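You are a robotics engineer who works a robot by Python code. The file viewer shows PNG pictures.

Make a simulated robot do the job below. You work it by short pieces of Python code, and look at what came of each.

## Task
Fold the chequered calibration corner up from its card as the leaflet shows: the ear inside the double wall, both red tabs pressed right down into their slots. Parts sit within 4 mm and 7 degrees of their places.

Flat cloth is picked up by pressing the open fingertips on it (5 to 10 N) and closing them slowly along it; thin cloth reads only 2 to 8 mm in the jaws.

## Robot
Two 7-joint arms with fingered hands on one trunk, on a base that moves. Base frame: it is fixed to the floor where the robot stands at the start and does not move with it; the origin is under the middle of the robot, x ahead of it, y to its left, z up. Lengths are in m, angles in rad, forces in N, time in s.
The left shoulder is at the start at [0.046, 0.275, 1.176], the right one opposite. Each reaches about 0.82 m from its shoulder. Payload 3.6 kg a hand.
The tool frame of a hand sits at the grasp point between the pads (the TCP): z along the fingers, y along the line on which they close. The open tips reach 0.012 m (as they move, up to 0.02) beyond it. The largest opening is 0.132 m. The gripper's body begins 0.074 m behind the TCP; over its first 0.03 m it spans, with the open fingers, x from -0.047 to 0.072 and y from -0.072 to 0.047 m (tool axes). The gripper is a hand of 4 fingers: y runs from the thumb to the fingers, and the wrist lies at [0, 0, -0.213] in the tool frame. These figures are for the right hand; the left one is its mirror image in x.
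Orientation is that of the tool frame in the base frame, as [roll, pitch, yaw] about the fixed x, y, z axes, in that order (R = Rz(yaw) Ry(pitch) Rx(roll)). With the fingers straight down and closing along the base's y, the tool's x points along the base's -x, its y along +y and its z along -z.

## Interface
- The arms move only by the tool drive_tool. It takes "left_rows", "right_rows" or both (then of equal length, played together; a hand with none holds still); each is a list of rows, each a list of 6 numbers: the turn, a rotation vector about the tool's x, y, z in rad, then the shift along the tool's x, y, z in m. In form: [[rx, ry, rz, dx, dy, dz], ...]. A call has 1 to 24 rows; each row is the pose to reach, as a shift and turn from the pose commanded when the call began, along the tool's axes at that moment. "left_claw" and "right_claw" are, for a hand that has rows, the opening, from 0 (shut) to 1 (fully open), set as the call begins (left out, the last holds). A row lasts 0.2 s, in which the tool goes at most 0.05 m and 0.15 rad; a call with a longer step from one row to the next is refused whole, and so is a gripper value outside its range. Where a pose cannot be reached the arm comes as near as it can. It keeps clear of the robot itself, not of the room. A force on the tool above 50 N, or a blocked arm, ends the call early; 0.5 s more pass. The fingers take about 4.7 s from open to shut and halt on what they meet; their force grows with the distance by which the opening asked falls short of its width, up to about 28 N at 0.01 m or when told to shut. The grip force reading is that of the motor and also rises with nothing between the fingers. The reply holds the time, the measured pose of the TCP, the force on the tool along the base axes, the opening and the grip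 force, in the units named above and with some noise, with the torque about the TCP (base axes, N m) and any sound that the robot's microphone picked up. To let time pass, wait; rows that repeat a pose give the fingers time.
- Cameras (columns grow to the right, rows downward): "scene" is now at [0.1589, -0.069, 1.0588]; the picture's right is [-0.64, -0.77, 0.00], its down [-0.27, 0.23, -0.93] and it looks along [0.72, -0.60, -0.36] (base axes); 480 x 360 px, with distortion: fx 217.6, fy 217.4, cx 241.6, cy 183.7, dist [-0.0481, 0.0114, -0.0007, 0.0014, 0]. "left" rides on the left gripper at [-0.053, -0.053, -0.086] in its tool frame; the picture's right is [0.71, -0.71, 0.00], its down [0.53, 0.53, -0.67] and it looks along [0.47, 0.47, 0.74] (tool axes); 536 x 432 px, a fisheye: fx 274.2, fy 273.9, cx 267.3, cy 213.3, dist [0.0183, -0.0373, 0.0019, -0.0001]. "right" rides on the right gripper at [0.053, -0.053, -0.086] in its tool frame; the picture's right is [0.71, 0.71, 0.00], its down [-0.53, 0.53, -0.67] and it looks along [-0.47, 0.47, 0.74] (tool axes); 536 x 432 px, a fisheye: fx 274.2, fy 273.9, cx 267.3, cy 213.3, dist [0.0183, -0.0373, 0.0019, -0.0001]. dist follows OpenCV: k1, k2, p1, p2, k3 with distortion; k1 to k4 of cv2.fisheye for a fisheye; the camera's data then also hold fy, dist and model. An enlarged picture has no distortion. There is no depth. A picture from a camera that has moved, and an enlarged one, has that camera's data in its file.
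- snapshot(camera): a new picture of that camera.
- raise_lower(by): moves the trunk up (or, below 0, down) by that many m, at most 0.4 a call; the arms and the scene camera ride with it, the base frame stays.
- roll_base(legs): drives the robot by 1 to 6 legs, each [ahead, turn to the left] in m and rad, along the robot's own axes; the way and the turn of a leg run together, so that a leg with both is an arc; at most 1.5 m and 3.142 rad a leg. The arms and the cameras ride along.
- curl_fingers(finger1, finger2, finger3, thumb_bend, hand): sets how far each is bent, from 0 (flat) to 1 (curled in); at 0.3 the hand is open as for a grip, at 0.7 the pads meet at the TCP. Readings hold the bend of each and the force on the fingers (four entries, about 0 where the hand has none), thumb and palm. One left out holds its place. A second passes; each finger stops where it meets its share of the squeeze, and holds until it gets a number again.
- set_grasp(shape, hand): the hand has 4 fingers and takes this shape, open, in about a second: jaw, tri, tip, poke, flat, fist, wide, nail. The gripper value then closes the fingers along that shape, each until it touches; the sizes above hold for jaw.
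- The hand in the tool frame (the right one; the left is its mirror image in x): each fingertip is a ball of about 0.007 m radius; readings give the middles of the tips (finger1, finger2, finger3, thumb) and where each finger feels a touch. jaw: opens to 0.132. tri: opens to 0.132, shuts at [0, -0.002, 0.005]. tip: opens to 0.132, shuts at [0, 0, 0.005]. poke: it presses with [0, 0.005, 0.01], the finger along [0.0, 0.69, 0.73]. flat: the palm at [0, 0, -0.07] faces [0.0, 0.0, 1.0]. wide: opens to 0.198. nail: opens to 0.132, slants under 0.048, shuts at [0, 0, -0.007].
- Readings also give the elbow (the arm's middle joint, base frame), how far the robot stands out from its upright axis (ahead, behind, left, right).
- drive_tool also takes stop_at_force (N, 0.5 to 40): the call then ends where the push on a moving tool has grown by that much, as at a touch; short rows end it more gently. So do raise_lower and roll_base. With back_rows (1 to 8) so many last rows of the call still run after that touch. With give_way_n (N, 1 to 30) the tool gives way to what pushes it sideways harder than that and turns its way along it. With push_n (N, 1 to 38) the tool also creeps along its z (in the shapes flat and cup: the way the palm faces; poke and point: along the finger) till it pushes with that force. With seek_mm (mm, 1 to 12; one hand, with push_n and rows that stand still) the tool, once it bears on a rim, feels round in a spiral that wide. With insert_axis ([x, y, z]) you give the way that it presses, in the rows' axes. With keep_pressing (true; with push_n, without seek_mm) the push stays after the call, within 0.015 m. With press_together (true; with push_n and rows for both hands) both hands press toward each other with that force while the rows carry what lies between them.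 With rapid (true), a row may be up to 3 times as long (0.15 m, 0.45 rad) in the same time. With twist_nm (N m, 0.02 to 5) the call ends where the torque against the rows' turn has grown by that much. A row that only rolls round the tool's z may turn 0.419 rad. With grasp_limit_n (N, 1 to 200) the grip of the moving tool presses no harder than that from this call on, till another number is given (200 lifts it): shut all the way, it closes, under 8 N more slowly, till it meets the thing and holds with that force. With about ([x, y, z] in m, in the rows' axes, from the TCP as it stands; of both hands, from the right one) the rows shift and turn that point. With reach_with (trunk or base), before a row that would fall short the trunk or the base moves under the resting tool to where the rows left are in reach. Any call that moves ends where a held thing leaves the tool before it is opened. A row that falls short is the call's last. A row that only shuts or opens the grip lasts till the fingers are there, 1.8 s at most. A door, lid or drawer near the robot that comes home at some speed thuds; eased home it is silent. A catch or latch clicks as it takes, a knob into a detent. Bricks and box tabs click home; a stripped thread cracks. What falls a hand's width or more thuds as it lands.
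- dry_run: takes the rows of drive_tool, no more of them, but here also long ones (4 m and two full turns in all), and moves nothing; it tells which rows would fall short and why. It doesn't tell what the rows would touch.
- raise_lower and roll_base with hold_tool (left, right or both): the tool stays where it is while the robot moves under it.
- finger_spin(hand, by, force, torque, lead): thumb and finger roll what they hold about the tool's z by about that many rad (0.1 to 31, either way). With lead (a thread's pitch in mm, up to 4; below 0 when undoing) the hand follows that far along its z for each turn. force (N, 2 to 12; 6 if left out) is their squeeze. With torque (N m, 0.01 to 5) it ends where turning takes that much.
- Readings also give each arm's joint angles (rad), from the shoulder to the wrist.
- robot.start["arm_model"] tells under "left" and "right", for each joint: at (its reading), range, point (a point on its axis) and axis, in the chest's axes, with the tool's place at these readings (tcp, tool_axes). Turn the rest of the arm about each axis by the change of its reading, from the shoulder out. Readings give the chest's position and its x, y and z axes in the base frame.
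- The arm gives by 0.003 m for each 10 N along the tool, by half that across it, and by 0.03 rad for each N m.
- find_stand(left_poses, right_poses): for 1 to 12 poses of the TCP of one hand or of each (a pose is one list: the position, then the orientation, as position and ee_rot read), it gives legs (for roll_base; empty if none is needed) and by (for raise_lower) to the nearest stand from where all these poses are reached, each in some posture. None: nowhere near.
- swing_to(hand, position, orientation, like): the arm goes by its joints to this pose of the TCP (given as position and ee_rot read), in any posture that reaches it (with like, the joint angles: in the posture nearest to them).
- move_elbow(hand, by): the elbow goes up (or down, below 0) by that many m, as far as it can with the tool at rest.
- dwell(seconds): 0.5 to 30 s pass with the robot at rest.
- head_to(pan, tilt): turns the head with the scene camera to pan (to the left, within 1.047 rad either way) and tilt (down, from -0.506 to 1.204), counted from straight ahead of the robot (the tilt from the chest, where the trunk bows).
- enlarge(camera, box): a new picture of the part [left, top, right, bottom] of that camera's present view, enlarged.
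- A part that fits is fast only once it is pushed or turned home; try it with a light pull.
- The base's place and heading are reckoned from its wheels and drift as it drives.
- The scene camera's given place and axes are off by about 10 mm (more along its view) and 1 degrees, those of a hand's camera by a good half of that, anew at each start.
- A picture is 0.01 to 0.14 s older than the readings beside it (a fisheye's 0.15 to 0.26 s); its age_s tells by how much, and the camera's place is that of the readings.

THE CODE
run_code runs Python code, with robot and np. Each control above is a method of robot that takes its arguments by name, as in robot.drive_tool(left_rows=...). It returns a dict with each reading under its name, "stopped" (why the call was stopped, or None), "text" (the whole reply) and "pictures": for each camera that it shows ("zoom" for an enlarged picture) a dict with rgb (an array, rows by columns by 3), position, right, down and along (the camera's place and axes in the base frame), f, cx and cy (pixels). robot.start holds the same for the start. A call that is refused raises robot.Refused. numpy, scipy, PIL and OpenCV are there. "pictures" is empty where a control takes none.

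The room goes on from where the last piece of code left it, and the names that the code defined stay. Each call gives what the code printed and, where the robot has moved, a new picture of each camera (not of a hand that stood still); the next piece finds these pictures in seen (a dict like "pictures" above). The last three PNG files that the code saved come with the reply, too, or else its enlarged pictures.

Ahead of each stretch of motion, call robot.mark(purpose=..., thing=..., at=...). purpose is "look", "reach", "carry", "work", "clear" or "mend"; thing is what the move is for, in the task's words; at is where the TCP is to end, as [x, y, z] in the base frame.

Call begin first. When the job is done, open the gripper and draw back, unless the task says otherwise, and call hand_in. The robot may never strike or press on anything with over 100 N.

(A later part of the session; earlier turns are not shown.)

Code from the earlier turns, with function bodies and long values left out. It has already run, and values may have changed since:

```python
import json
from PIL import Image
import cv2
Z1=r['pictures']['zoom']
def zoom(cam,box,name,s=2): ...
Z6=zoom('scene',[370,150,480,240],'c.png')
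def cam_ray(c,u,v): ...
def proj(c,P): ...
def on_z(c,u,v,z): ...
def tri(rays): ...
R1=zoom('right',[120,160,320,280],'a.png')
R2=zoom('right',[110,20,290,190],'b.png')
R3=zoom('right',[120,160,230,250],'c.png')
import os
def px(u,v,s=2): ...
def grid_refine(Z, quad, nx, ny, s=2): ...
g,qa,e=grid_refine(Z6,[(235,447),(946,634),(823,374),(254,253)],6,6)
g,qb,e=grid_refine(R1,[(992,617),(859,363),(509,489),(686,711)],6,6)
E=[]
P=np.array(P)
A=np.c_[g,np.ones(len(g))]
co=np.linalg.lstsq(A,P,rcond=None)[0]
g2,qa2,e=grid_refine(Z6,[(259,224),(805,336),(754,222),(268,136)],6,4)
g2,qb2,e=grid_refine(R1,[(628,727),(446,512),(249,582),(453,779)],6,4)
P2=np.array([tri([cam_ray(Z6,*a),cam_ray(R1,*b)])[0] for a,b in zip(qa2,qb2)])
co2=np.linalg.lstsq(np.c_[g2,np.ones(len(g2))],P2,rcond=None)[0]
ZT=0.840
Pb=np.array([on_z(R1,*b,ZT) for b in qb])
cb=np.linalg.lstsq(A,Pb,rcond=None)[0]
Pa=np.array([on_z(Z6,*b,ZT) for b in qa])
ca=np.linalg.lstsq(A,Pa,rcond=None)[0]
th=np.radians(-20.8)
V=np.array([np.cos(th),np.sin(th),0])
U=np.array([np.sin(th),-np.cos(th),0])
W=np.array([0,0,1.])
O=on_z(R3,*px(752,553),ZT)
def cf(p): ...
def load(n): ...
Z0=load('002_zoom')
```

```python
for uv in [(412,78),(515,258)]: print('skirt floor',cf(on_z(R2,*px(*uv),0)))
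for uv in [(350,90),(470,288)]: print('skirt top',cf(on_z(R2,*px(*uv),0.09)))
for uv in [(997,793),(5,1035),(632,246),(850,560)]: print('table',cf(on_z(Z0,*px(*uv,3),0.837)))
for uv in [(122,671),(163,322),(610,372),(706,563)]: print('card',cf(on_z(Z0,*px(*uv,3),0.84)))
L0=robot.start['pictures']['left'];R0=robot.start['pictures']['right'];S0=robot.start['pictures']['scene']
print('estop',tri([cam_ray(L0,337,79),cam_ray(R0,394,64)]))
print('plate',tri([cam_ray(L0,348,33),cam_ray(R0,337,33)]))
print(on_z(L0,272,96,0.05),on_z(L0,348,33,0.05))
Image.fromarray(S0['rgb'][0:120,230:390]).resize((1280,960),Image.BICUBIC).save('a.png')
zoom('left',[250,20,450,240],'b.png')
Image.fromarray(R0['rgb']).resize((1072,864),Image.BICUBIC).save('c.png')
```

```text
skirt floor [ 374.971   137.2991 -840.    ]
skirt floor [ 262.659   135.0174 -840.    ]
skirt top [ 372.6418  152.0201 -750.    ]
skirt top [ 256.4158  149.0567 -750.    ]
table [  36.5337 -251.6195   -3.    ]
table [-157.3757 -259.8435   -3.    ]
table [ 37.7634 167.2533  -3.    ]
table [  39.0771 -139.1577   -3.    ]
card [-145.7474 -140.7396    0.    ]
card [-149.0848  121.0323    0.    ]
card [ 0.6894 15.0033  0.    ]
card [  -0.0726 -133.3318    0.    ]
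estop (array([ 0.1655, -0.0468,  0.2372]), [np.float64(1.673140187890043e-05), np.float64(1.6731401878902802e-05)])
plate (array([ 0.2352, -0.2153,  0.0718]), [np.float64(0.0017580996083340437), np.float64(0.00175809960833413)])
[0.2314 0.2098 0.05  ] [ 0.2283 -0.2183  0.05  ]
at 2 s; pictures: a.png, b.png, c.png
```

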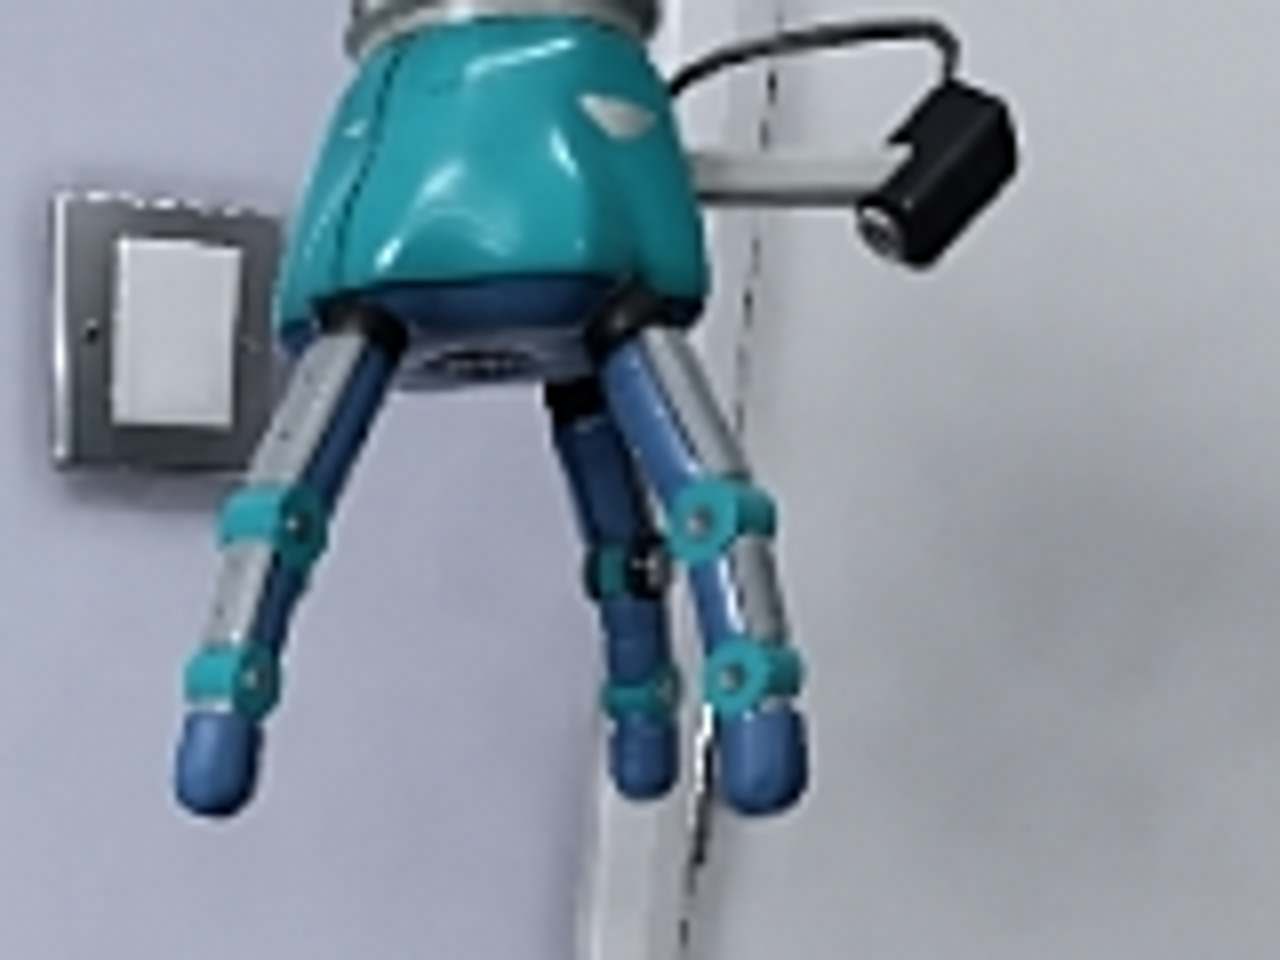

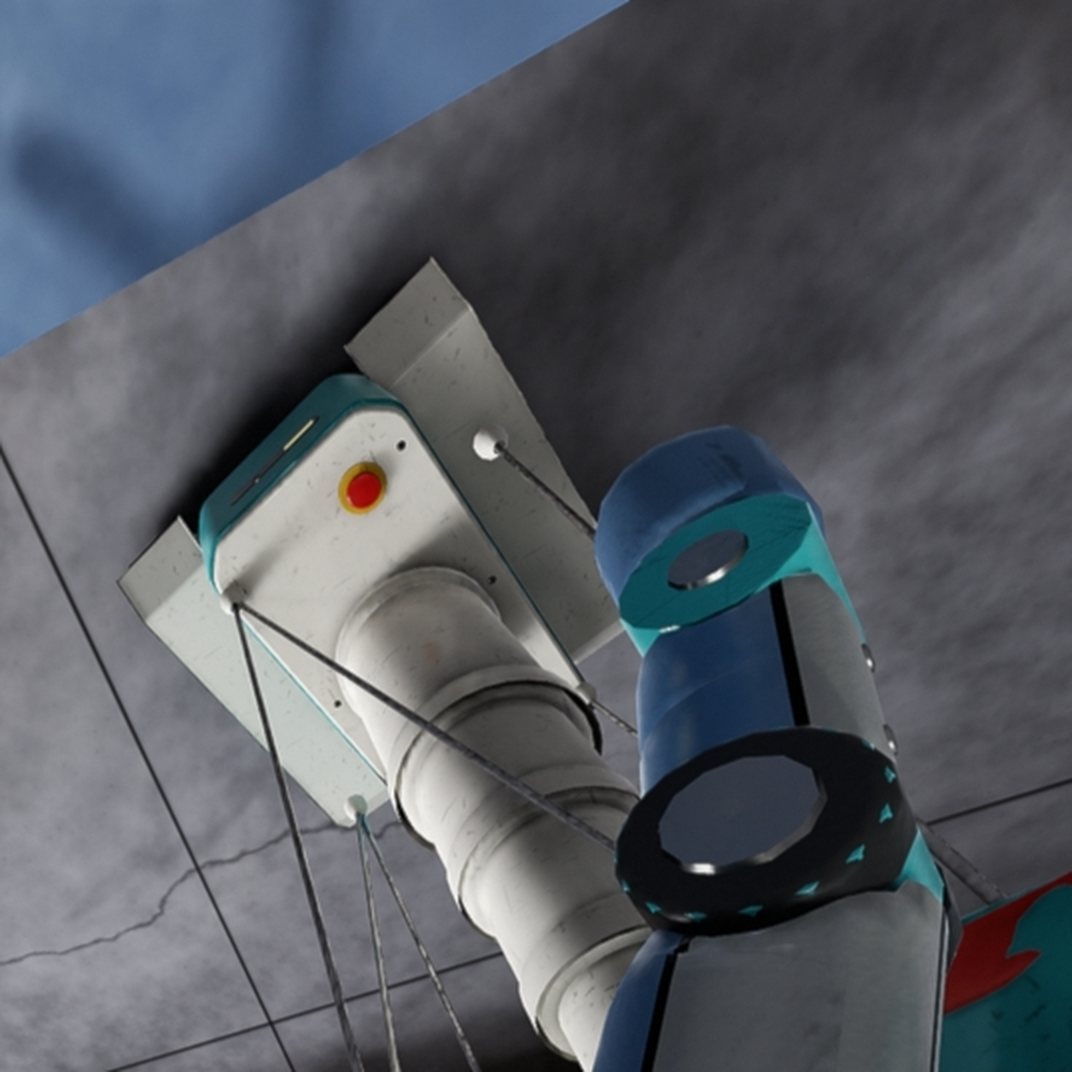

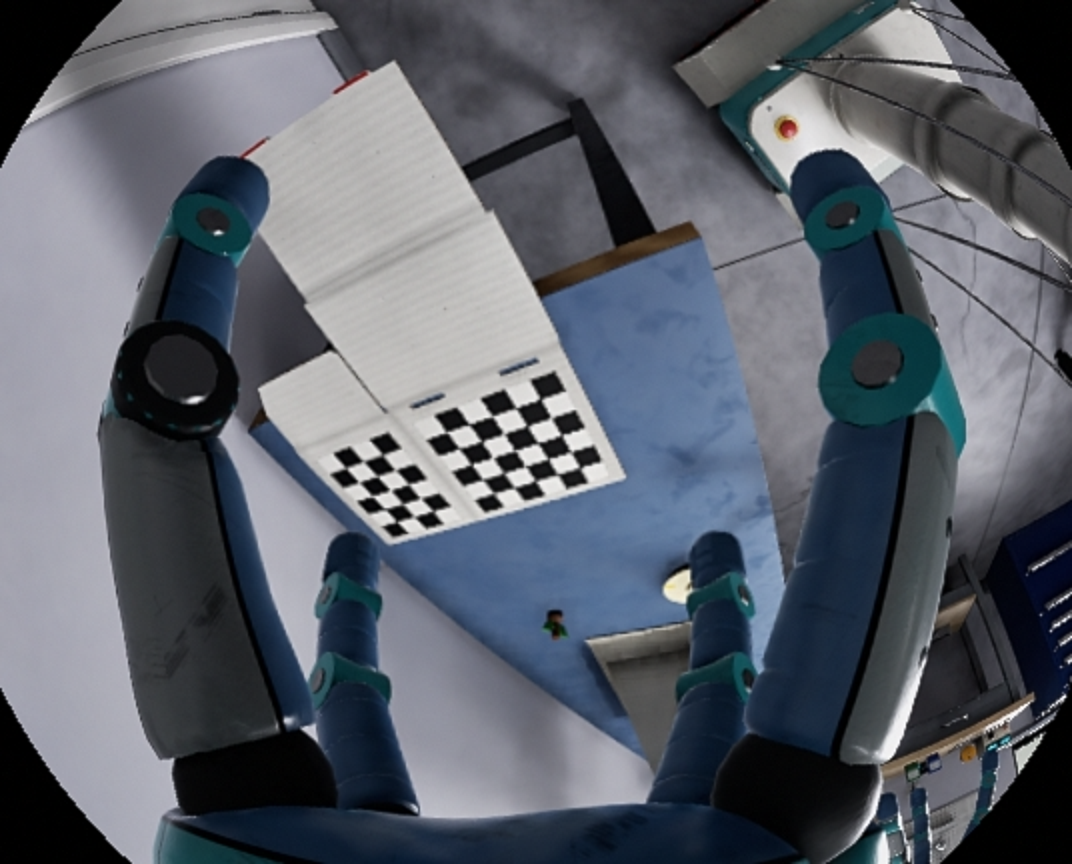

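```python
from scipy.spatial.transform import Rotation as Rot, Slerp
from scipy.optimize import least_squares
AM=robot.start['arm_model']
def rv(a,t): return cv2.Rodrigues(np.array(a,float)/np.linalg.norm(a)*t)[0]
def nrm(a): a=np.array(a,float); return a/np.linalg.norm(a)
def fk(h,q):
    m=AM[h];R=np.eye(3);t=np.zeros(3);pts=[]
    for i in range(7):
        p=np.array(m['point'][i]);pts.append(R@p+t)
        Ri=rv(m['axis'][i],q[i]-m['at'][i]);t=t+R@(p-Ri@p);R=R@Ri
    return R@np.array(m['tcp'])+t,R@np.array(m['tool_axes']).T,np.array(pts)
def eul(e): return Rot.from_euler('xyz',e).as_matrix()
st=robot.start;CR=np.array(st['chest axes']).T;CP=np.array(st['chest position'])
for h in('left','right'):
    p,R,pts=fk(h,st[h+'_joint angles']);print(CR@p+CP,CR.T@p+CP,st[h+'_position']);print(CR@R)
def ori(h,z,c):
    z=nrm(z);c=np.array(c,float);c=nrm(c-z*(c@z));d=np.cross(z,c)
    ct=nrm([1,-1,0]) if h=='right' else nrm([-1,-1,0]);zt=np.array([0,0,1.]);dt=np.cross(zt,ct)
    return np.c_[c,d,z]@np.c_[ct,dt,zt].T
D=np.radians
def ear_pose(th,ph,a,b,tilt,yaw):
    Re=rv([1,0,0],D(th))@rv([0,-1,0],D(ph))
    z=np.array([-np.cos(D(yaw))*np.cos(D(tilt)),-np.sin(D(yaw))*np.cos(D(tilt)),-np.sin(D(tilt))])
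    return Re@np.array([a,b,0.])+[0,0,-1.5],Re@ori('right',z,[0,0,1])
Lp=[(np.array([-108,-70,15.]),ori('left',[np.sin(D(55)),0,-np.cos(D(55))],[0,-1,0]))]
Rp=[ear_pose(0,0,55,65,15,0),ear_pose(45,0,35,65,10,0),ear_pose(110,0,25,65,10,15),ear_pose(90,45,45,65,0,35),ear_pose(90,115,45,65,-10,45),
 (np.array([120,-115,-20.]),ori('right',[0,1,0],[0,0,1])),(np.array([20,-110,150.]),ori('right',[-.5,1,-.2],[0,0,1])),(np.array([-60,-100,115.]),ori('right',[0,1,-.8],[0,0,1])),(np.array([-20,-80,30.]),ori('right',[.5,.6,-.62],[0,0,1])),(np.array([0,-70,110.]),ori('right',[0,.2,-1],[0,1,1]))]
def ik(h,p,R,q0,w=0.02):
    lo,hi=np.array(AM[h]['range']).T;mid=(lo+hi)/2
    def f(q):
        pp,RR,_=fk(h,q);return np.r_[(pp-p)*10,cv2.Rodrigues(RR@R.T)[0].ravel()*2,w*((q-mid)/(hi-lo)*2)**3,0.003*(q-q0)]
    s=least_squares(f,np.clip(q0,lo+1e-3,hi-1e-3),bounds=(lo,hi),max_nfev=60)
    return s.x,np.linalg.norm(s.fun[:6]),np.min(np.minimum(s.x-lo,hi-s.x))
def test(u0,v0,hd,dz,show=False):
    Rb=rv([0,0,1],D(90+hd));Rc=Rb@CR;pc=np.array([u0,v0,0])+Rb@np.array([0.0076,0,0])+[0,0,CP[2]+dz-ZT]
    out=[]
    for h,PP in(('left',Lp),('right',Rp)):
        q=np.array(st[h+'_joint angles'])
        if h=='right': q[6]=0
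        for p,R in PP:
            q,e,m=ik(h,Rc.T@(p/1000-pc),Rc.T@R,q);out.append((round(e,2),round(m,2)))
            if show: print(h,q.round(2),round(e,3),'elbow',((Rc@fk(h,q)[2][3]+pc)*1000).round())
    return out
import time;t0=time.time()
for a in [(0,-0.53,0,-0.05),(-0.06,-0.54,10,-0.05)]:
    print(a);test(*a,show=True)
print(time.time()-t0)
```

```text
[0.4521 0.0181 1.1278] [0.4526 0.0181 1.1535] [0.453, 0.0189, 1.1263]
[[-1.     -0.0012 -0.0001]
 [-0.0012  1.      0.0007]
 [ 0.0001  0.0005 -1.    ]]
[ 0.4245 -0.3943  1.0573] [ 0.4291 -0.3943  1.0816] [0.4265, -0.3939, 1.0552]
[[-1.      0.0012  0.0016]
 [ 0.0012  1.     -0.0006]
 [-0.0016 -0.0007 -1.    ]]
(0, -0.53, 0, -0.05)
left [ 1.8   0.86 -2.34  1.71 -2.5  -0.58 -1.57] 0.0 elbow [-404. -208.  360.]
right [ 1.01  0.31 -0.55  0.57 -1.05  1.29 -2.45] 0.0 elbow [ 311. -212.  121.]
right [ 0.77  0.26 -0.26  1.07 -1.32  1.16 -2.94] 0.0 elbow [ 323. -259.   58.]
right [ 1.35  0.87 -1.73  1.66 -2.22 -0.41 -2.28] 0.0 elbow [ 433. -213.  248.]
right [ 1.    0.75 -1.04  2.04 -2.52  0.93 -1.59] 0.0 elbow [ 432. -236.  158.]
right [ 1.96  0.23 -1.83  1.69 -2.04  1.34  0.02] 0.0 elbow [ 195. -193.  369.]
right [ 1.77 -0.17 -2.57  2.01 -2.55  2.01  2.39] 0.125 elbow [ 119. -213.  259.]
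right [ 2.69 -0.2  -2.53  2.39 -2.86  1.43  2.69] 0.005 elbow [  46. -353.  464.]
right [ 2.23  0.18 -1.85  1.88 -2.01  1.28  1.54] 0.001 elbow [ 156. -236.  438.]
right [ 1.99 -0.1  -1.94  1.36 -1.7   1.57  1.75] 0.0 elbow [ 104. -226.  337.]
right [ 1.92  0.49 -1.61  1.58 -1.41  1.27  0.67] 0.0 elbow [ 271. -187.  387.]
(-0.06, -0.54, 10, -0.05)
left [ 1.    0.52 -0.94  1.59 -1.57  0.96 -3.  ] 0.342 elbow [-476. -299.  128.]
right [ 0.72  0.62 -0.37  0.95 -1.06  1.3  -2.33] 0.0 elbow [ 317. -217.   88.]
right [ 0.53  0.46 -0.03  1.3  -1.32  1.25 -2.87] 0.0 elbow [ 299. -262.   32.]
right [ 1.19  1.25 -1.68  1.84 -2.31 -0.47 -2.27] 0.0 elbow [ 420. -217.  262.]
right [ 0.61  1.03 -0.68  2.24 -2.45  0.94 -1.72] 0.0 elbow [ 422. -258.  140.]
right [ 1.89  0.59 -1.9   2.03 -2.15  1.43  0.16] 0.0 elbow [ 184. -148.  379.]
right [ 1.73  0.09 -2.57  2.22 -2.47  2.01  2.48] 0.528 elbow [  69. -163.  274.]
right [ 2.28  0.17 -2.57  2.51 -2.86  1.81  2.34] 0.383 elbow [  52. -219.  441.]
right [ 2.13  0.49 -1.91  2.21 -2.11  1.43  1.67] 0.0 elbow [ 138. -182.  442.]
right [ 2.    0.21 -2.06  1.77 -1.71  1.53  1.99] 0.0 elbow [  68. -178.  374.]
right [ 1.84  0.89 -1.62  1.92 -1.48  1.28  0.77] 0.0 elbow [ 276. -161.  391.]
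0.7141735553741455
at 2 s; pictures: none, as the robot has not moved
```

```python
for n,uv in [('leaflet front right',(580,682)),('leaflet back right',(800,572)),('disc',(825,700)),('stem',(943,600))]:
    print(n,cf(on_z(Z1,*px(*uv),0.842)))
def densify(PP,n=4):
    out=[]
    for (p0,R0_),(p1,R1_) in zip(PP[:-1],PP[1:]):
        sl=Slerp([0,1],Rot.from_matrix([R0_,R1_]))
        for t in np.linspace(0,1,n+1)[1:]: out.append((p0+(p1-p0)*t,sl(t).as_matrix()))
    return out
A3=lambda *a:np.array(a,float)
Lp=[(A3(-108,-80,15),ori('left',[np.sin(D(55)),0,-np.cos(D(55))],[0,1,0]))]
Rp=[(A3(200,-10,110),ori('right',[-.6,0,-.8],[0,-1,0])),(A3(120,50,30),ori('right',[-.9,0,-.4],[0,-.5,1])),ear_pose(0,0,55,65,15,0),ear_pose(45,0,35,65,10,0),ear_pose(110,0,25,65,10,25),ear_pose(90,45,45,65,0,45),ear_pose(90,115,45,65,-10,50),
 (A3(60,-170,110),ori('right',[-.3,.7,-.5],[-.5,0,1])),
 (A3(85,-120,-20),ori('right',[-.7,.7,0],[0,0,1])),(A3(15,-110,80),ori('right',[-.7,.5,-.3],[0,0,1])),(A3(15,-110,170),ori('right',[-.7,.4,-.5],[0,0,1])),(A3(-70,-100,115),ori('right',[0,.4,-.9],[0,1,1])),(A3(-20,-80,30),ori('right',[.48,.4,-.78],[-.3,1,0])),(A3(0,-70,110),ori('right',[0,.2,-1],[0,1,1]))]
def test(u0,v0,hd,dz,show=False):
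    Rb=rv([0,0,1],D(90+hd));Rc=Rb@CR;pc=np.array([u0,v0,0])+Rb@np.array([0.0076,0,0])+[0,0,CP[2]+dz-ZT]
    out=[]
    for h,PP in(('left',Lp),('right',Rp)):
        q=np.array(st[h+'_joint angles']);p,R,_=fk(h,q)
        for i,(p,R) in enumerate(densify([((Rc@p+pc)*1000,Rc@R)]+PP)):
            q,e,m=ik(h,Rc.T@(p/1000-pc),Rc.T@R,q);out.append((e,m))
            if show and i%4==3: print(h,q.round(2),round(e,3),round(m,2),'elbow',((Rc@fk(h,q)[2][3]+pc)*1000).round())
    out=np.array(out);return out[:,0].max().round(3),out[:,1].min().round(2)
for u0 in(-0.09,-0.04,0.0):
  for hd in(-10,0,10):
    print(u0,hd,[test(u0,-0.52,hd,dz) for dz in(0,-0.05)])
test(-0.06,-0.52,0,-0.03,True)
```

```text
leaflet front right [-450.388  -181.6668    2.    ]
leaflet back right [-435.7142   21.9924    2.    ]
disc [-349.3821 -134.5361    2.    ]
stem [-349.8751   23.3215    2.    ]
-0.09 -10 [(np.float64(0.527), np.float64(0.0)), (np.float64(0.707), np.float64(0.0))]
-0.09 0 [(np.float64(0.591), np.float64(0.0)), (np.float64(0.841), np.float64(0.0))]
-0.09 10 [(np.float64(0.859), np.float64(0.0)), (np.float64(1.058), np.float64(0.0))]
-0.04 -10 [(np.float64(0.508), np.float64(0.0)), (np.float64(0.622), np.float64(0.0))]
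-0.04 0 [(np.float64(0.553), np.float64(0.0)), (np.float64(0.802), np.float64(0.0))]
-0.04 10 [(np.float64(0.648), np.float64(0.0)), (np.float64(0.9), np.float64(0.0))]
0.0 -10 [(np.float64(0.508), np.float64(0.0)), (np.float64(0.483), np.float64(0.0))]
0.0 0 [(np.float64(0.499), np.float64(0.0)), (np.float64(0.743), np.float64(0.0))]
0.0 10 [(np.float64(0.619), np.float64(0.0)), (np.float64(0.87), np.float64(0.0))]
left [ 1.    0.86 -1.2   1.76 -1.21  0.64 -0.11] 0.0 0.76 elbow [-519. -238.  191.]
right [ 1.64  1.23 -1.81  1.51 -0.58  0.99  2.55] 0.0 0.46 elbow [ 437. -262.  372.]
right [ 1.43  0.79 -2.03  0.94  0.33  1.13  2.9 ] 0.0 0.1 elbow [ 351. -191.  273.]
right [ 1.5   0.49 -2.57  0.88  1.13  1.25  3.  ] 0.22 0.0 elbow [ 272. -167.  258.]
right [ 1.28  0.75 -1.78  1.1   0.51  0.94  2.45] 0.0 0.55 elbow [ 349. -196.  233.]
right [ 1.18  1.04 -1.51  1.8   0.14  0.2   1.49] 0.0 0.72 elbow [ 427. -244.  251.]
right [ 0.95  0.87 -0.97  2.07  0.85 -1.02  1.38] 0.0 0.44 elbow [ 405. -246.  186.]
right [ 1.24  0.39 -1.19  1.88  0.56 -1.84  2.68] 0.0 0.16 elbow [ 246. -177.  196.]
right [-0.01 -0.4  -0.48  2.51 -0.35 -1.68  1.61] 0.461 0.0 elbow [  88. -477.   -2.]
right [-0.22  0.33 -0.27  1.98  1.68 -0.48  0.95] 0.0 0.53 elbow [ 317. -548.  -13.]
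right [ 0.13  0.29 -0.3   2.3   0.79 -1.09  2.05] 0.0 0.21 elbow [ 301. -430.  -16.]
right [ 0.61  0.53 -0.31  2.35  1.01 -1.42  2.48] 0.0 0.16 elbow [ 351. -290.   73.]
right [ 0.59 -0.4  -0.48  1.91 -0.4  -2.01  2.84] 0.461 0.0 elbow [  72. -340.   48.]
right [ 0.54 -0.4  -0.55  1.58 -0.83 -2.01  2.33] 0.213 0.0 elbow [  72. -351.   42.]
right [ 0.62 -0.4  -0.19  1.87 -0.39 -2.01  2.6 ] 0.723 0.0 elbow [  77. -328.   53.]
at 2 s; pictures: none, as the robot has not moved
```

```python
zl=rv([0,0,1],D(12))@A3(np.sin(D(52)),0,-np.cos(D(52)))
Lp=[(A3(-108,-80,15),ori('left',zl,[0,1,0]))]
Rp=[(A3(250,-60,150),ori('right',[-.3,0,-.9],[0,1,0])),(A3(130,40,50),ori('right',[-.8,0,-.6],[-1,.3,1])),ear_pose(0,0,55,65,15,0),ear_pose(45,0,35,70,10,15),ear_pose(110,0,30,72,5,50),ear_pose(90,45,40,72,0,65),ear_pose(90,115,40,72,0,65),
 (A3(40,-150,130),ori('right',[-.4,.4,-.8],[-1,0,0])),
 (A3(85,-120,-20),ori('right',[-.7,.7,0],[-.3,-.3,1])),(A3(15,-110,80),ori('right',[-.6,.5,-.6],[-1,0,1])),(A3(15,-110,170),ori('right',[-.6,.3,-.7],[-1,0,1])),(A3(-70,-100,115),ori('right',[0,.3,-.9],[-1,1,0])),(A3(-20,-80,30),ori('right',[.48,.4,-.78],[-1,1,0])),(A3(0,-70,110),ori('right',[0,.2,-1],[0,1,1]))]
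for u0 in(-0.09,-0.04,0.0):
  for hd in(-10,0,10):
    print(u0,hd,[tuple(map(float,test(u0,-0.52,hd,dz))) for dz in(0,-0.05)])
test(-0.04,-0.52,0,0,True)
```

```text
-0.09 -10 [(0.375, 0.0), (0.246, 0.0)]
-0.09 0 [(0.206, 0.0), (0.084, 0.0)]
-0.09 10 [(0.337, 0.0), (0.364, 0.0)]
-0.04 -10 [(0.338, 0.0), (0.188, 0.0)]
-0.04 0 [(0.124, 0.0), (0.001, 0.0)]
-0.04 10 [(0.202, 0.0), (0.326, 0.0)]
0.0 -10 [(0.325, 0.0), (0.178, 0.0)]
0.0 0 [(0.091, 0.0), (0.0, 0.04)]
0.0 10 [(0.082, 0.0), (0.212, 0.0)]
left [ 0.95  0.92 -1.25  1.87 -1.6   0.49  0.2 ] 0.0 0.64 elbow [-516. -254.  217.]
right [ 1.45  1.35 -1.38  1.79 -1.15  1.24 -0.11] 0.0 0.72 elbow [ 487. -292.  383.]
right [ 1.01  0.79 -0.96  1.13 -0.98  1.14 -1.95] 0.0 0.87 elbow [ 402. -228.  218.]
right [ 1.05  0.29 -0.64  0.27 -0.91  1.4  -2.7 ] 0.006 0.23 elbow [ 259. -198.  176.]
right [ 0.83  0.24 -0.12  0.91 -1.57  1.47 -3.  ] 0.11 0.0 elbow [ 276. -235.  123.]
right [ 1.52  0.93 -1.77  1.89 -2.06  0.3  -2.4 ] 0.0 0.6 elbow [ 397. -205.  351.]
right [ 1.5   0.78 -1.51  1.83 -1.86  0.96 -1.68] 0.0 0.68 elbow [ 357. -183.  337.]
right [ 1.82  0.35 -1.77  1.58 -1.75  1.28 -0.27] 0.0 0.73 elbow [ 200. -167.  391.]
right [ 1.38  0.97 -1.3   2.44 -2.18  1.17 -0.57] 0.0 0.07 elbow [ 414. -215.  328.]
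right [-0.24  0.21 -0.26  1.88 -1.44  0.55 -2.75] 0.0 0.25 elbow [ 299. -552.    8.]
right [ 0.55  0.64 -0.74  2.29 -2.56  1.18 -0.84] 0.0 0.22 elbow [ 395. -313.  100.]
right [ 1.23  0.99 -1.05  2.25 -1.93  0.96 -0.63] 0.0 0.26 elbow [ 430. -228.  299.]
right [ 1.91  0.37 -1.65  1.74 -1.64  1.21  0.18] 0.0 0.78 elbow [ 199. -175.  423.]
right [ 1.86  0.04 -1.92  1.43 -1.65  1.48  0.2 ] 0.0 0.44 elbow [ 111. -187.  366.]
right [ 1.81  0.57 -1.64  1.74 -1.55  1.21  0.74] 0.0 0.77 elbow [ 269. -171.  409.]
at 2 s; pictures: none, as the robot has not moved
```

```python
print('leg foot',cf(on_z(R0,291,49,0)))
goal=O+U*(-0.005)+V*(-0.515);gh=th+D(2)
def run_legs(legs,x=-0.0012,y=-0.0025,h=-0.001):
    for d,a in legs:
        c=d*np.sinc(a/2/np.pi);x+=c*np.cos(h+a/2);y+=c*np.sin(h+a/2);h+=a
    return np.array([x,y,h])
s=least_squares(lambda z:run_legs([[0.03,z[0]],[z[1],0],[0.05,z[2]]])-[goal[0],goal[1],gh],[-0.9,0.12,0.5])
legs=[[0.03,float(s.x[0])],[float(s.x[1]),0.0],[0.05,float(s.x[2])]];print(legs)
def brief(r):
    print('t',r['t'],'stopped',r['stopped'])
    for h in('left','right'):
        print(h,'uvz',cf(r[h+'_position']).round(1),'F',r[h+'_force'],'w',r[h+'_width'],'ff',r[h+'_finger forces'])
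    known=('t:','left_','right_','trunk','robot x','stands','chest','head')
    for l in r['text'].split('\n'):
        if not l.startswith(known) or 'mean' in l or 'touch' in l: print('  >',l)
assert cf(on_z(R0,291,49,0))[1]>-262
robot.mark(purpose='reach',thing='calibration corner card',at=(O+U*0.37+V*(-0.08)+W*0.145).tolist())
r=robot.roll_base(legs=legs);brief(r);print(r['robot x, y, heading'])
if not r['stopped']:
    r=robot.raise_lower(by=-0.07);brief(r)
    r=robot.head_to(pan=-0.03,tilt=0.3);print(r['text'])
```

```text
leg foot [  11.1282 -227.5416 -840.    ]
[[0.03, -0.905004582956196], [0.13898946545187155, 0.0], [0.05, 0.577882683581262]]
t 7.3 stopped None
left uvz [-54.2 -59.2 285. ] F [-0.2, 1.2, -0.4] w 0.1317 ff [0.0, 0.0, 0.0, 0.0, 0.1, 0.0]
right uvz [359.2 -69.2 215.2] F [-0.1, -0.7, 0.9] w 0.1319 ff [0.0, 0.0, 0.1, 0.0, 0.1, 0.0]
[0.1605, -0.1453, -0.322]
t 8.8 stopped None
left uvz [-54.2 -60.2 216.2] F [-1.1, 0.1, -0.1] w 0.1317 ff [0.0, 0.0, 0.0, 0.0, 0.0, 0.0]
right uvz [359.7 -69.3 145.2] F [0.0, -0.3, -0.3] w 0.1319 ff [0.0, 0.0, 0.0, 0.1, 0.0, 0.1]
t: 10.0
left_position: [0.5937, -0.2703, 1.0558]
left_ee_rot: [3.141, -0.002, 2.824]
left_force: [-0.3, 0.7, 0.9]
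left_moment: [-0.02, 0.03, -0.02]
left_width: 0.1317
left_finger_force: 0.1
left_shape: jaw
left_bend: [0.3, 0.3, 0.3, 0.3]
left_finger forces: [0.1, 0.0, 0.0, 0.0, 0.1, 0.0]
left_fingertips: [[-0.0734, 0.0003, 0.0056], [-0.0002, 0.0726, 0.0051], [0.0727, 0.0006, 0.0048], [0.0004, -0.0732, 0.0045]]
left_joint angles: [1.885, 0.511, -1.154, 1.363, -1.304, 1.787, -0.269]
left_elbow: [0.5804, 0.0125, 1.2032]
right_position: [0.4373, -0.6517, 0.9847]
right_ee_rot: [-3.141, -0.001, 2.822]
right_force: [0.6, -0.1, 0.5]
right_moment: [-0.01, 0.01, 0.0]
right_width: 0.1319
right_finger_force: 0.0
right_shape: jaw
right_bend: [0.3, 0.3, 0.3, 0.3]
right_finger forces: [0.0, 0.0, 0.0, 0.0, 0.1, 0.1]
right_fingertips: [[0.0717, -0.0006, 0.0044], [-0.0003, 0.072, 0.0051], [-0.0721, 0.0003, 0.0051], [-0.0008, -0.0729, 0.0053]]
right_joint angles: [1.098, 1.412, -0.649, 1.855, -1.429, 1.861, 2.293]
right_elbow: [0.177, -0.7346, 1.1155]
trunk travel left (down, up): [-0.357, 0.319]
robot x, y, heading: [0.1605, -0.1454, -0.32]
stands out: [0.534, 0.252, 0.355, 0.623]
chest position: [0.17, -0.1478, 1.0793]
chest axes: [[0.9475, -0.3141, -0.0595], [0.3147, 0.9492, 0.0001], [0.0565, -0.0188, 0.9982]]
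head pan, tilt: [-0.03, 0.3]
at 10 s; pictures: scene, right, left
```

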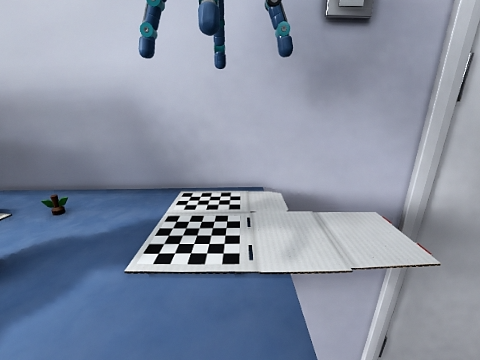

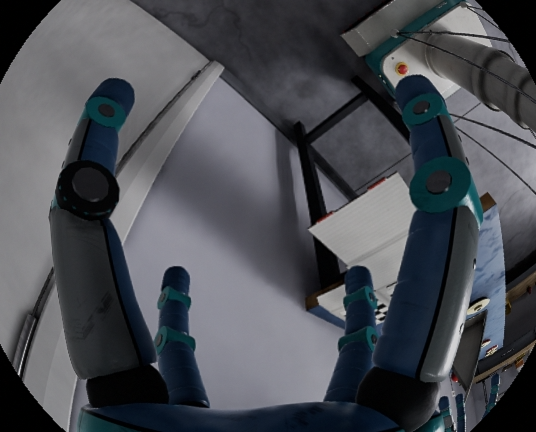

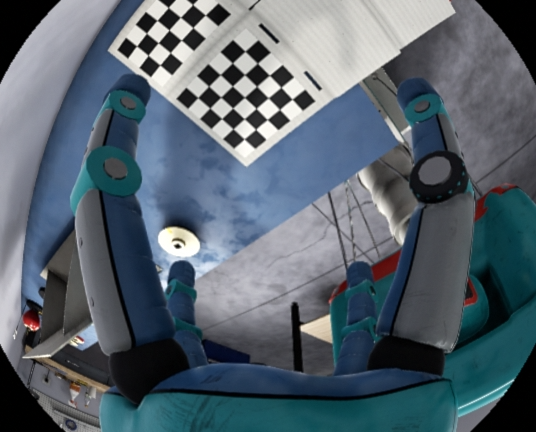

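```python
last=r
S2=seen['scene'];L2=seen['left'];RR2=seen['right']
Za=zoom('scene',[115,170,300,290],'a.png',3)
Zl=zoom('left',[150,5,340,175],'b.png')
Zr=zoom('right',[295,160,420,330],'c.png')
for Z in (Za,Zl,Zr): print(cf(Z['position']),Z['f'])
```

```text
[ -20.5445 -326.0156  153.3   ] 551.0
[ -1.2367  -3.4353 300.4   ] 572.6
[ 414.7393 -120.7663  231.9   ] 731.0
at 10 s; pictures: a.png, b.png, c.png
```

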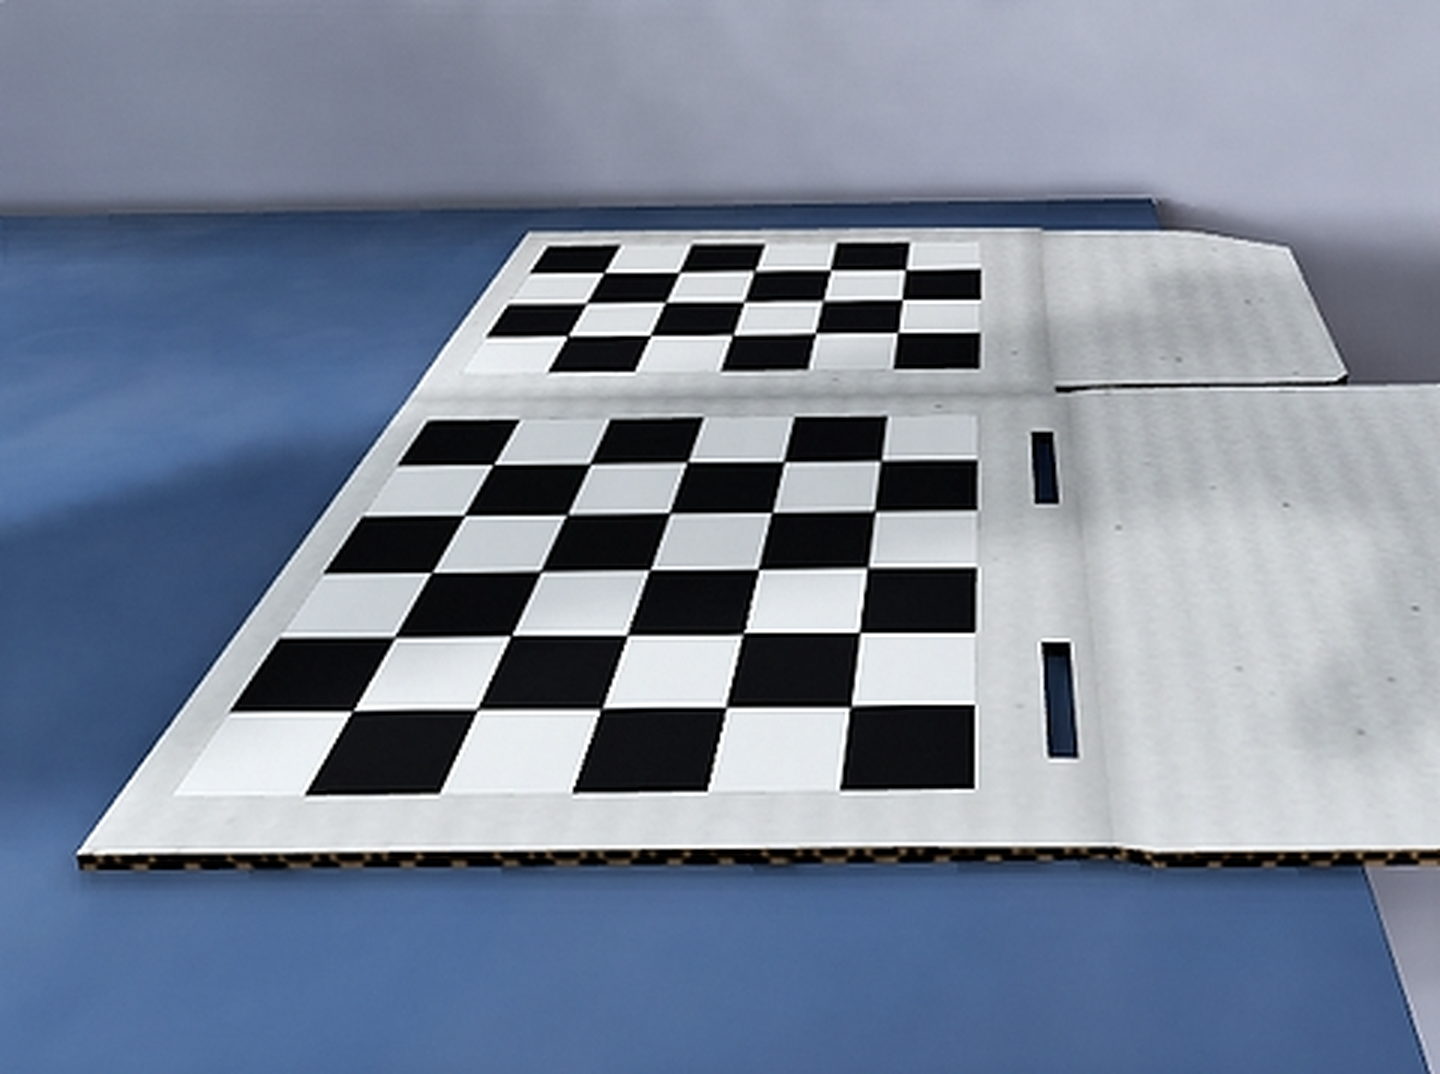

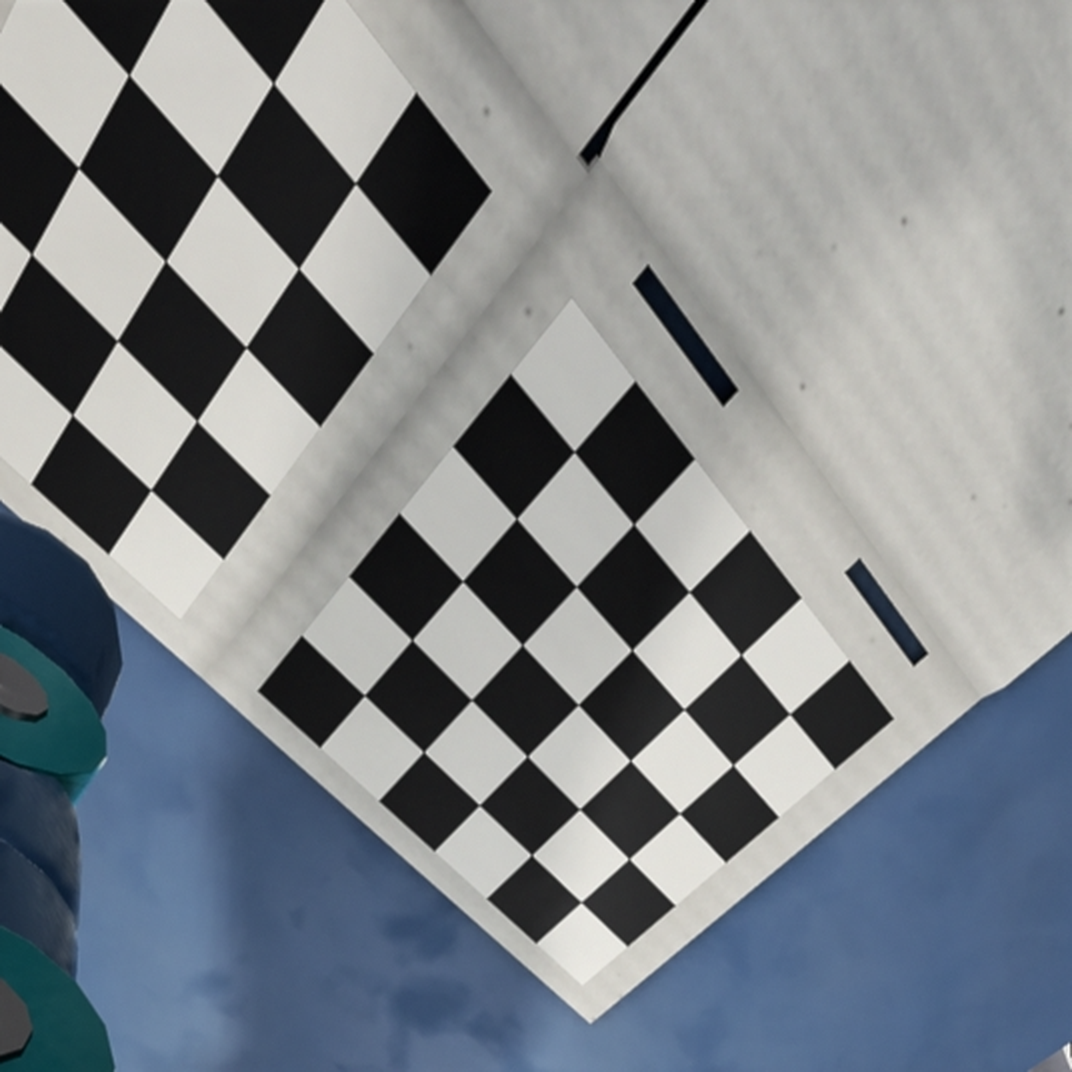

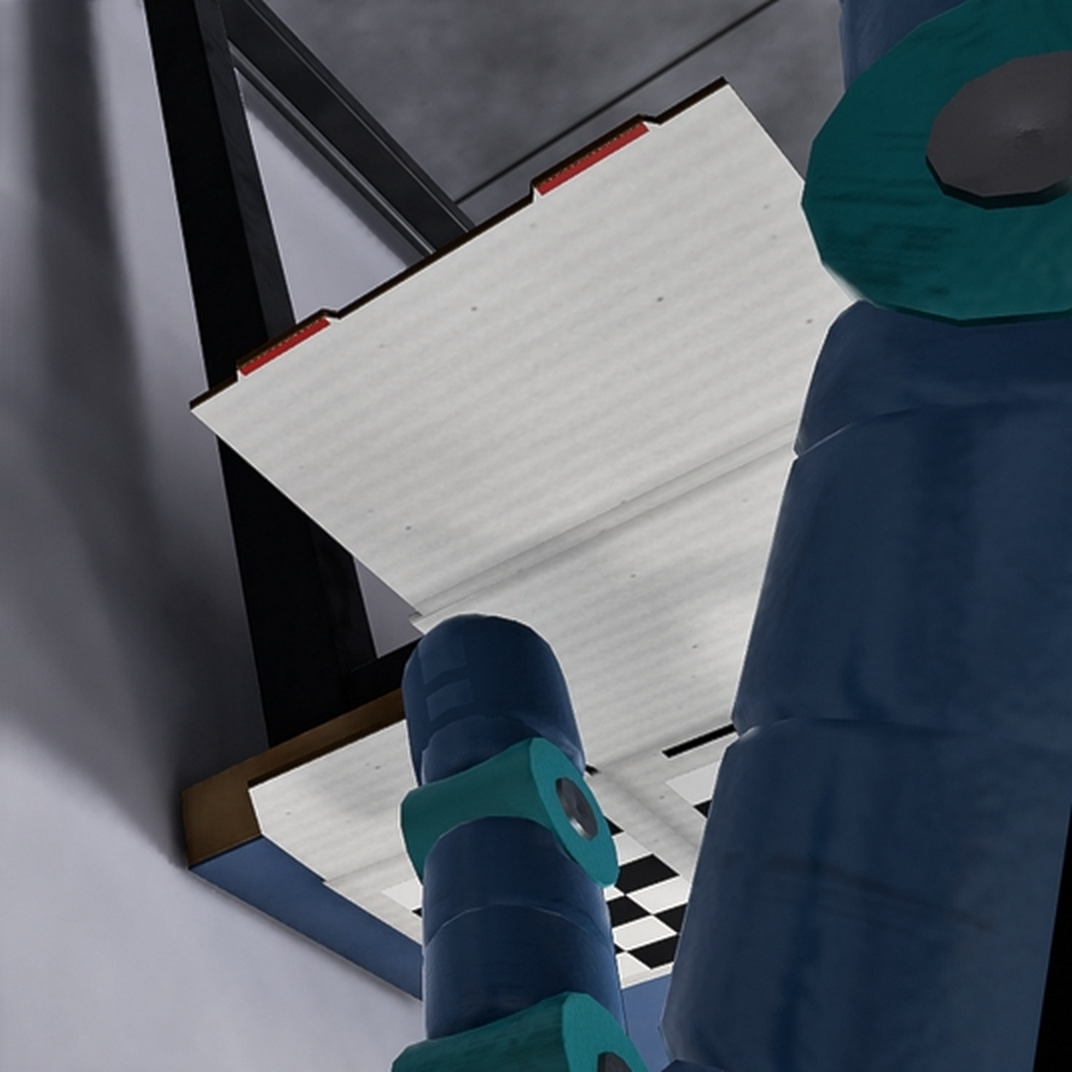

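```python
g,ql,e=grid_refine(Zl,[(582,986),(894,718),(572,297),(258,691)],6,6);print(e)
g,qs,e=grid_refine(Za,[(172,797),(976,788),(978,415),(427,421)],6,6,3);print(e)
g2,qs2,e=grid_refine(Za,[(463,373),(980,368),(982,240),(547,246)],6,4,3);print(e)
print('old',cf(cb[2]))
for z in(0.836,0.84):
  for Z,q in((Zl,ql),(Za,qs)):
    Pq=np.array([cf(on_z(Z,*b,z)) for b in q]);print(z,np.linalg.lstsq(A,Pq,rcond=None)[0].ravel().round(2))
Pq=np.array([cf(tri([cam_ray(Zl,*a),cam_ray(Za,*b)])[0]) for a,b in zip(ql,qs)]);print(np.linalg.lstsq(A,Pq,rcond=None)[0].ravel().round(2))
for rays in ([cam_ray(Zl,*px(633,283)),cam_ray(Zr,*px(669,758))],[cam_ray(Zl,*px(633,283)),cam_ray(Zr,*px(669,758)),cam_ray(Za,*px(1031,432,3))],[cam_ray(R3,*px(865,545)),cam_ray(Zr,*px(669,758))]):
    p,e=tri(rays);print('slot corner',cf(p),np.array(e)*1000)
SQ=19.2;G0=cf(cb[2])[:2]
def gp(g): return np.c_[G0+g*SQ,np.zeros(len(g))]
def pnp(Z,P3,q):
    n=np.array([np.array([Z['right'],Z['down'],Z['along']])@cam_ray(Z,*a)[1] for a in q]);n=n[:,:2]/n[:,2:]
    ok,rr,t=cv2.solvePnP(np.array(P3,float),n,np.eye(3),None);R=cv2.Rodrigues(rr)[0]
    c=dict(Z);c['position']=(-R.T@t).ravel();c['right'],c['down'],c['along']=R
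    return c,np.abs(proj(c,P3)-q).max()
CM=lambda:np.array([U,V,W])
for Z,q in((Zl,ql),(Za,qs),(R1,qb)):
    c,e=pnp(Z,gp(g),q);Rn=np.array([Z['right'],Z['down'],Z['along']])@CM().T
    print(c['position'],cf(Z['position']),e,np.degrees(Rot.from_matrix(np.array([c['right'],c['down'],c['along']]).T@Rn).as_rotvec()))
cS,_=pnp(Za,gp(g),qs);cR,_=pnp(R1,gp(g),qb);cL,_=pnp(Zl,gp(g),ql)
def like(c,Z):
    d=dict(Z)
    for k in('position','right','down','along'): d[k]=c[k]
    return d
for n,a,b in[('A far left',(527,232),(442,797)),('A far right',(1043,228),(186,558)),('ear b',(1288,246),(75,396)),('ear c',(1348,374),(282,305)),('table corner',(1155,198),(42,511))]:
    print(n,tri([cam_ray(cS,*px(*a,3)),cam_ray(cR,*px(*b))]))
```

```text
0.33862305
0.5729065
0.47225952
old [-132.3913 -127.0926   -0.    ]
0.836 [  19.12    0.02   -0.      0.02   19.13    0.   -142.93 -116.26   -4.  ]
0.836 [  19.66    0.64   -0.     -0.57   20.87    0.   -143.08 -126.5    -4.  ]
0.84 [  18.87    0.02    0.      0.02   18.88    0.   -141.06 -114.77    0.  ]
0.84 [  19.16    0.62    0.     -0.56   20.34    0.   -139.97 -131.58    0.  ]
[  19.68    0.13    0.39    0.05   19.4     0.96 -145.58 -117.92   -9.89]
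slot corner [-17.7575  -9.1302  -9.3241] [0.6365 0.6365]
slot corner [-16.3129  -8.8166  -5.2633] [1.1217 3.1993 2.8094]
slot corner [-11.6242 -12.6088  -6.7994] [1.5905 1.5905]
[  9.6033 -16.1001 306.2932] [ -1.2367  -3.4353 300.4   ] 0.10952645991449117 [ 0.4018 -0.0587 -0.0499]
[ -13.4033 -321.5279  161.061 ] [ -20.5445 -326.0156  153.3   ] 0.2207700067873759 [-1.9755  0.5856 -0.8424]
[ 188.1626 -205.9231  299.4305] [ 189.1419 -203.5745  300.6   ] 0.12802082675568727 [ 0.2368  0.0195 -0.2414]
A far left (array([-140.4722,   97.5562,   -0.2175]), [np.float64(0.048560180683478296), np.float64(0.04856018068350107)])
A far right (array([-0.317 , 97.2498, -0.488 ]), [np.float64(0.06007734836347671), np.float64(0.06007734836344708)])
ear b (array([63.3721, 80.3547,  0.1128]), [np.float64(0.14183686058206754), np.float64(0.1418368605820588)])
ear c (array([63.765 ,  6.7629, -0.5957]), [np.float64(0.16030480141039702), np.float64(0.1603048014104005)])
table corner (array([ 32.7823, 125.5238,  -2.4673]), [np.float64(0.10748716001719591), np.float64(0.10748716001719526)])
at 10 s; pictures: none, as the robot has not moved
```

```python
O=O+U*(-0.011)+V*0.0105+W*(-0.006);ZT=O[2]
from scipy.interpolate import PchipInterpolator
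from scipy.spatial.transform import RotationSpline
def wpos(p): return O+CM().T@np.array(p,float)/1000
def cur(h,r=None):
    r=r or last;return cf(r[h+'_position']),CM()@eul(r[h+'_ee_rot'])
def ang(Ra,Rb): return np.linalg.norm(Rot.from_matrix(Ra.T@Rb).as_rotvec())
def path(PP,n=None,dp=20.,da=0.13):
    s=np.r_[0,np.cumsum([max(np.linalg.norm(b[0]-a[0])/dp,ang(a[1],b[1])/da,1e-3) for a,b in zip(PP[:-1],PP[1:])])]
    fp=PchipInterpolator(s,np.array([p for p,_ in PP]));fr=Slerp(s,Rot.from_matrix([R for _,R in PP]))
    n=n or int(np.ceil(s[-1]))
    return [(fp(t),fr(min(t,s[-1])).as_matrix()) for t in np.linspace(0,s[-1],n+1)[1:]]
def rows(h,PP):
    p0,R0_=cur(h)
    return [[float(x) for x in np.r_[Rot.from_matrix(R0_.T@R).as_rotvec(),R0_.T@(p-p0)/1000]] for p,R in PP]
def go(left=None,right=None,dry=False,**k):
    global last
    if left is not None:k['left_rows']=rows('left',left)
    if right is not None:k['right_rows']=rows('right',right)
    if dry: print(robot.dry_run(**k)['text']);return
    last=robot.drive_tool(**k);brief(last);return last
def sim(h,PP,every=3,q=None):
    Rc=CM()@np.array(last['chest axes']).T;pc=cf(last['chest position'])/1000
    q=np.array(last[h+'_joint angles']) if q is None else q
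    for i,(p,R) in enumerate(PP):
        q,e,m=ik(h,Rc.T@(p/1000-pc),Rc.T@R,q,w=0.004)
        if i%every==every-1 or i==len(PP)-1: print(i,p.round(),q.round(2),round(e,3),round(m,2),'elbow',((Rc@fk(h,q)[2][3]+pc)*1000).round())
    return q
Yl=rv([0,0,1],D(15));RL=ori('left',Yl@A3(np.sin(D(50)),0,-np.cos(D(50))),Yl@A3(0,1,0))
PL=path([cur('left'),(A3(-108,-82,60),RL),(A3(-108,-82,35),RL)],n=24)
RW=[cur('right'),(A3(330,-50,145),ori('right',[0,0,-1],[.7,.7,0])),(A3(260,-20,130),ori('right',[-.2,0,-1],[-.7,.7,0]))]
PR=path(RW,n=24);print([round(ang(a[1],b[1]),3) for a,b in zip(PR[:-1],PR[1:])])
PR2=path([RW[-1],(A3(170,35,70),ori('right',[-.75,0,-.65],[-1,.2,1])),(A3(100,65,10),ear_pose(0,0,0,0,15,0)[1])])
sim('left',PL,6);sim('right',PR+PR2,6)
go(left=PL,right=PR,dry=True)
go(right=(PR+PR2)[1::2]+[ear_pose(0,0,52,65,12,0)],dry=True)
```

```text
[np.float64(0.129), np.float64(0.129), np.float64(0.129), np.float64(0.129), np.float64(0.129), np.float64(0.129), np.float64(0.129), np.float64(0.129), np.float64(0.129), np.float64(0.129), np.float64(0.129), np.float64(0.129), np.float64(0.129), np.float64(0.129), np.float64(0.129), np.float64(0.129), np.float64(0.129), np.float64(0.129), np.float64(0.129), np.float64(0.129), np.float64(0.129), np.float64(0.129), np.float64(0.129)]
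5 [-73. -76. 183.] [ 1.86  0.78 -1.35  1.62 -1.12  1.37 -0.09] 0.0 0.63 elbow [-382. -203.  372.]
11 [-95. -80. 138.] [ 1.71  0.98 -1.41  1.83 -1.12  1.02  0.09] 0.0 0.68 elbow [-448. -226.  342.]
17 [-106.  -82.   89.] [ 1.53  1.11 -1.45  1.99 -1.22  0.65  0.28] 0.0 0.53 elbow [-493. -251.  303.]
23 [-108.  -82.   35.] [ 1.38  1.11 -1.52  2.02 -1.39  0.4   0.43] 0.0 0.49 elbow [-504. -258.  265.]
5 [353. -65. 149.] [ 1.58  1.48 -1.3   1.83 -1.3   1.6   1.49] 0.0 0.41 elbow [ 525. -297.  345.]
11 [329. -50. 145.] [ 1.68  1.41 -1.43  1.79 -1.28  1.55  0.74] 0.0 0.46 elbow [ 509. -278.  355.]
17 [299. -35. 139.] [ 1.67  1.37 -1.44  1.77 -1.25  1.44 -0.01] 0.0 0.57 elbow [ 502. -268.  353.]
23 [260. -20. 130.] [ 1.6   1.27 -1.35  1.68 -1.2   1.42 -0.78] 0.0 0.58 elbow [ 486. -243.  334.]
29 [185.  27.  81.] [ 1.25  1.13 -1.14  1.47 -0.95  1.08 -1.64] 0.0 0.92 elbow [ 481. -226.  250.]
35 [100.  65.  10.] [ 1.04  0.71 -1.04  0.96 -0.49  1.09 -2.48] 0.0 0.52 elbow [ 399. -199.  138.]
every row is in reach
left fingertips at the last pose, as now bent (base frame): [[0.66, -0.179, 0.827], [0.557, -0.169, 0.827], [0.55, -0.235, 0.906], [0.653, -0.245, 0.906]]
right fingertips at the last pose, as now bent (base frame): [[0.6, -0.596, 0.961], [0.507, -0.635, 0.947], [0.466, -0.543, 0.961], [0.559, -0.503, 0.975]]
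right hand would fall short: row 13, 14, 15, 16, 17, 18, 19 (row 13: joint 3, 7 at its end (1 is at the shoulder); short by 0.008 m and 1.658 rad; another posture of the arm reaches the last pose; with reach_with the robot looks for a place from which the rows are in reach)
right fingertips at the last pose, as now bent (base frame): [[0.739, -0.41, 0.883], [0.732, -0.43, 0.783], [0.637, -0.393, 0.783], [0.644, -0.373, 0.884]]
at 10 s; pictures: scene
```

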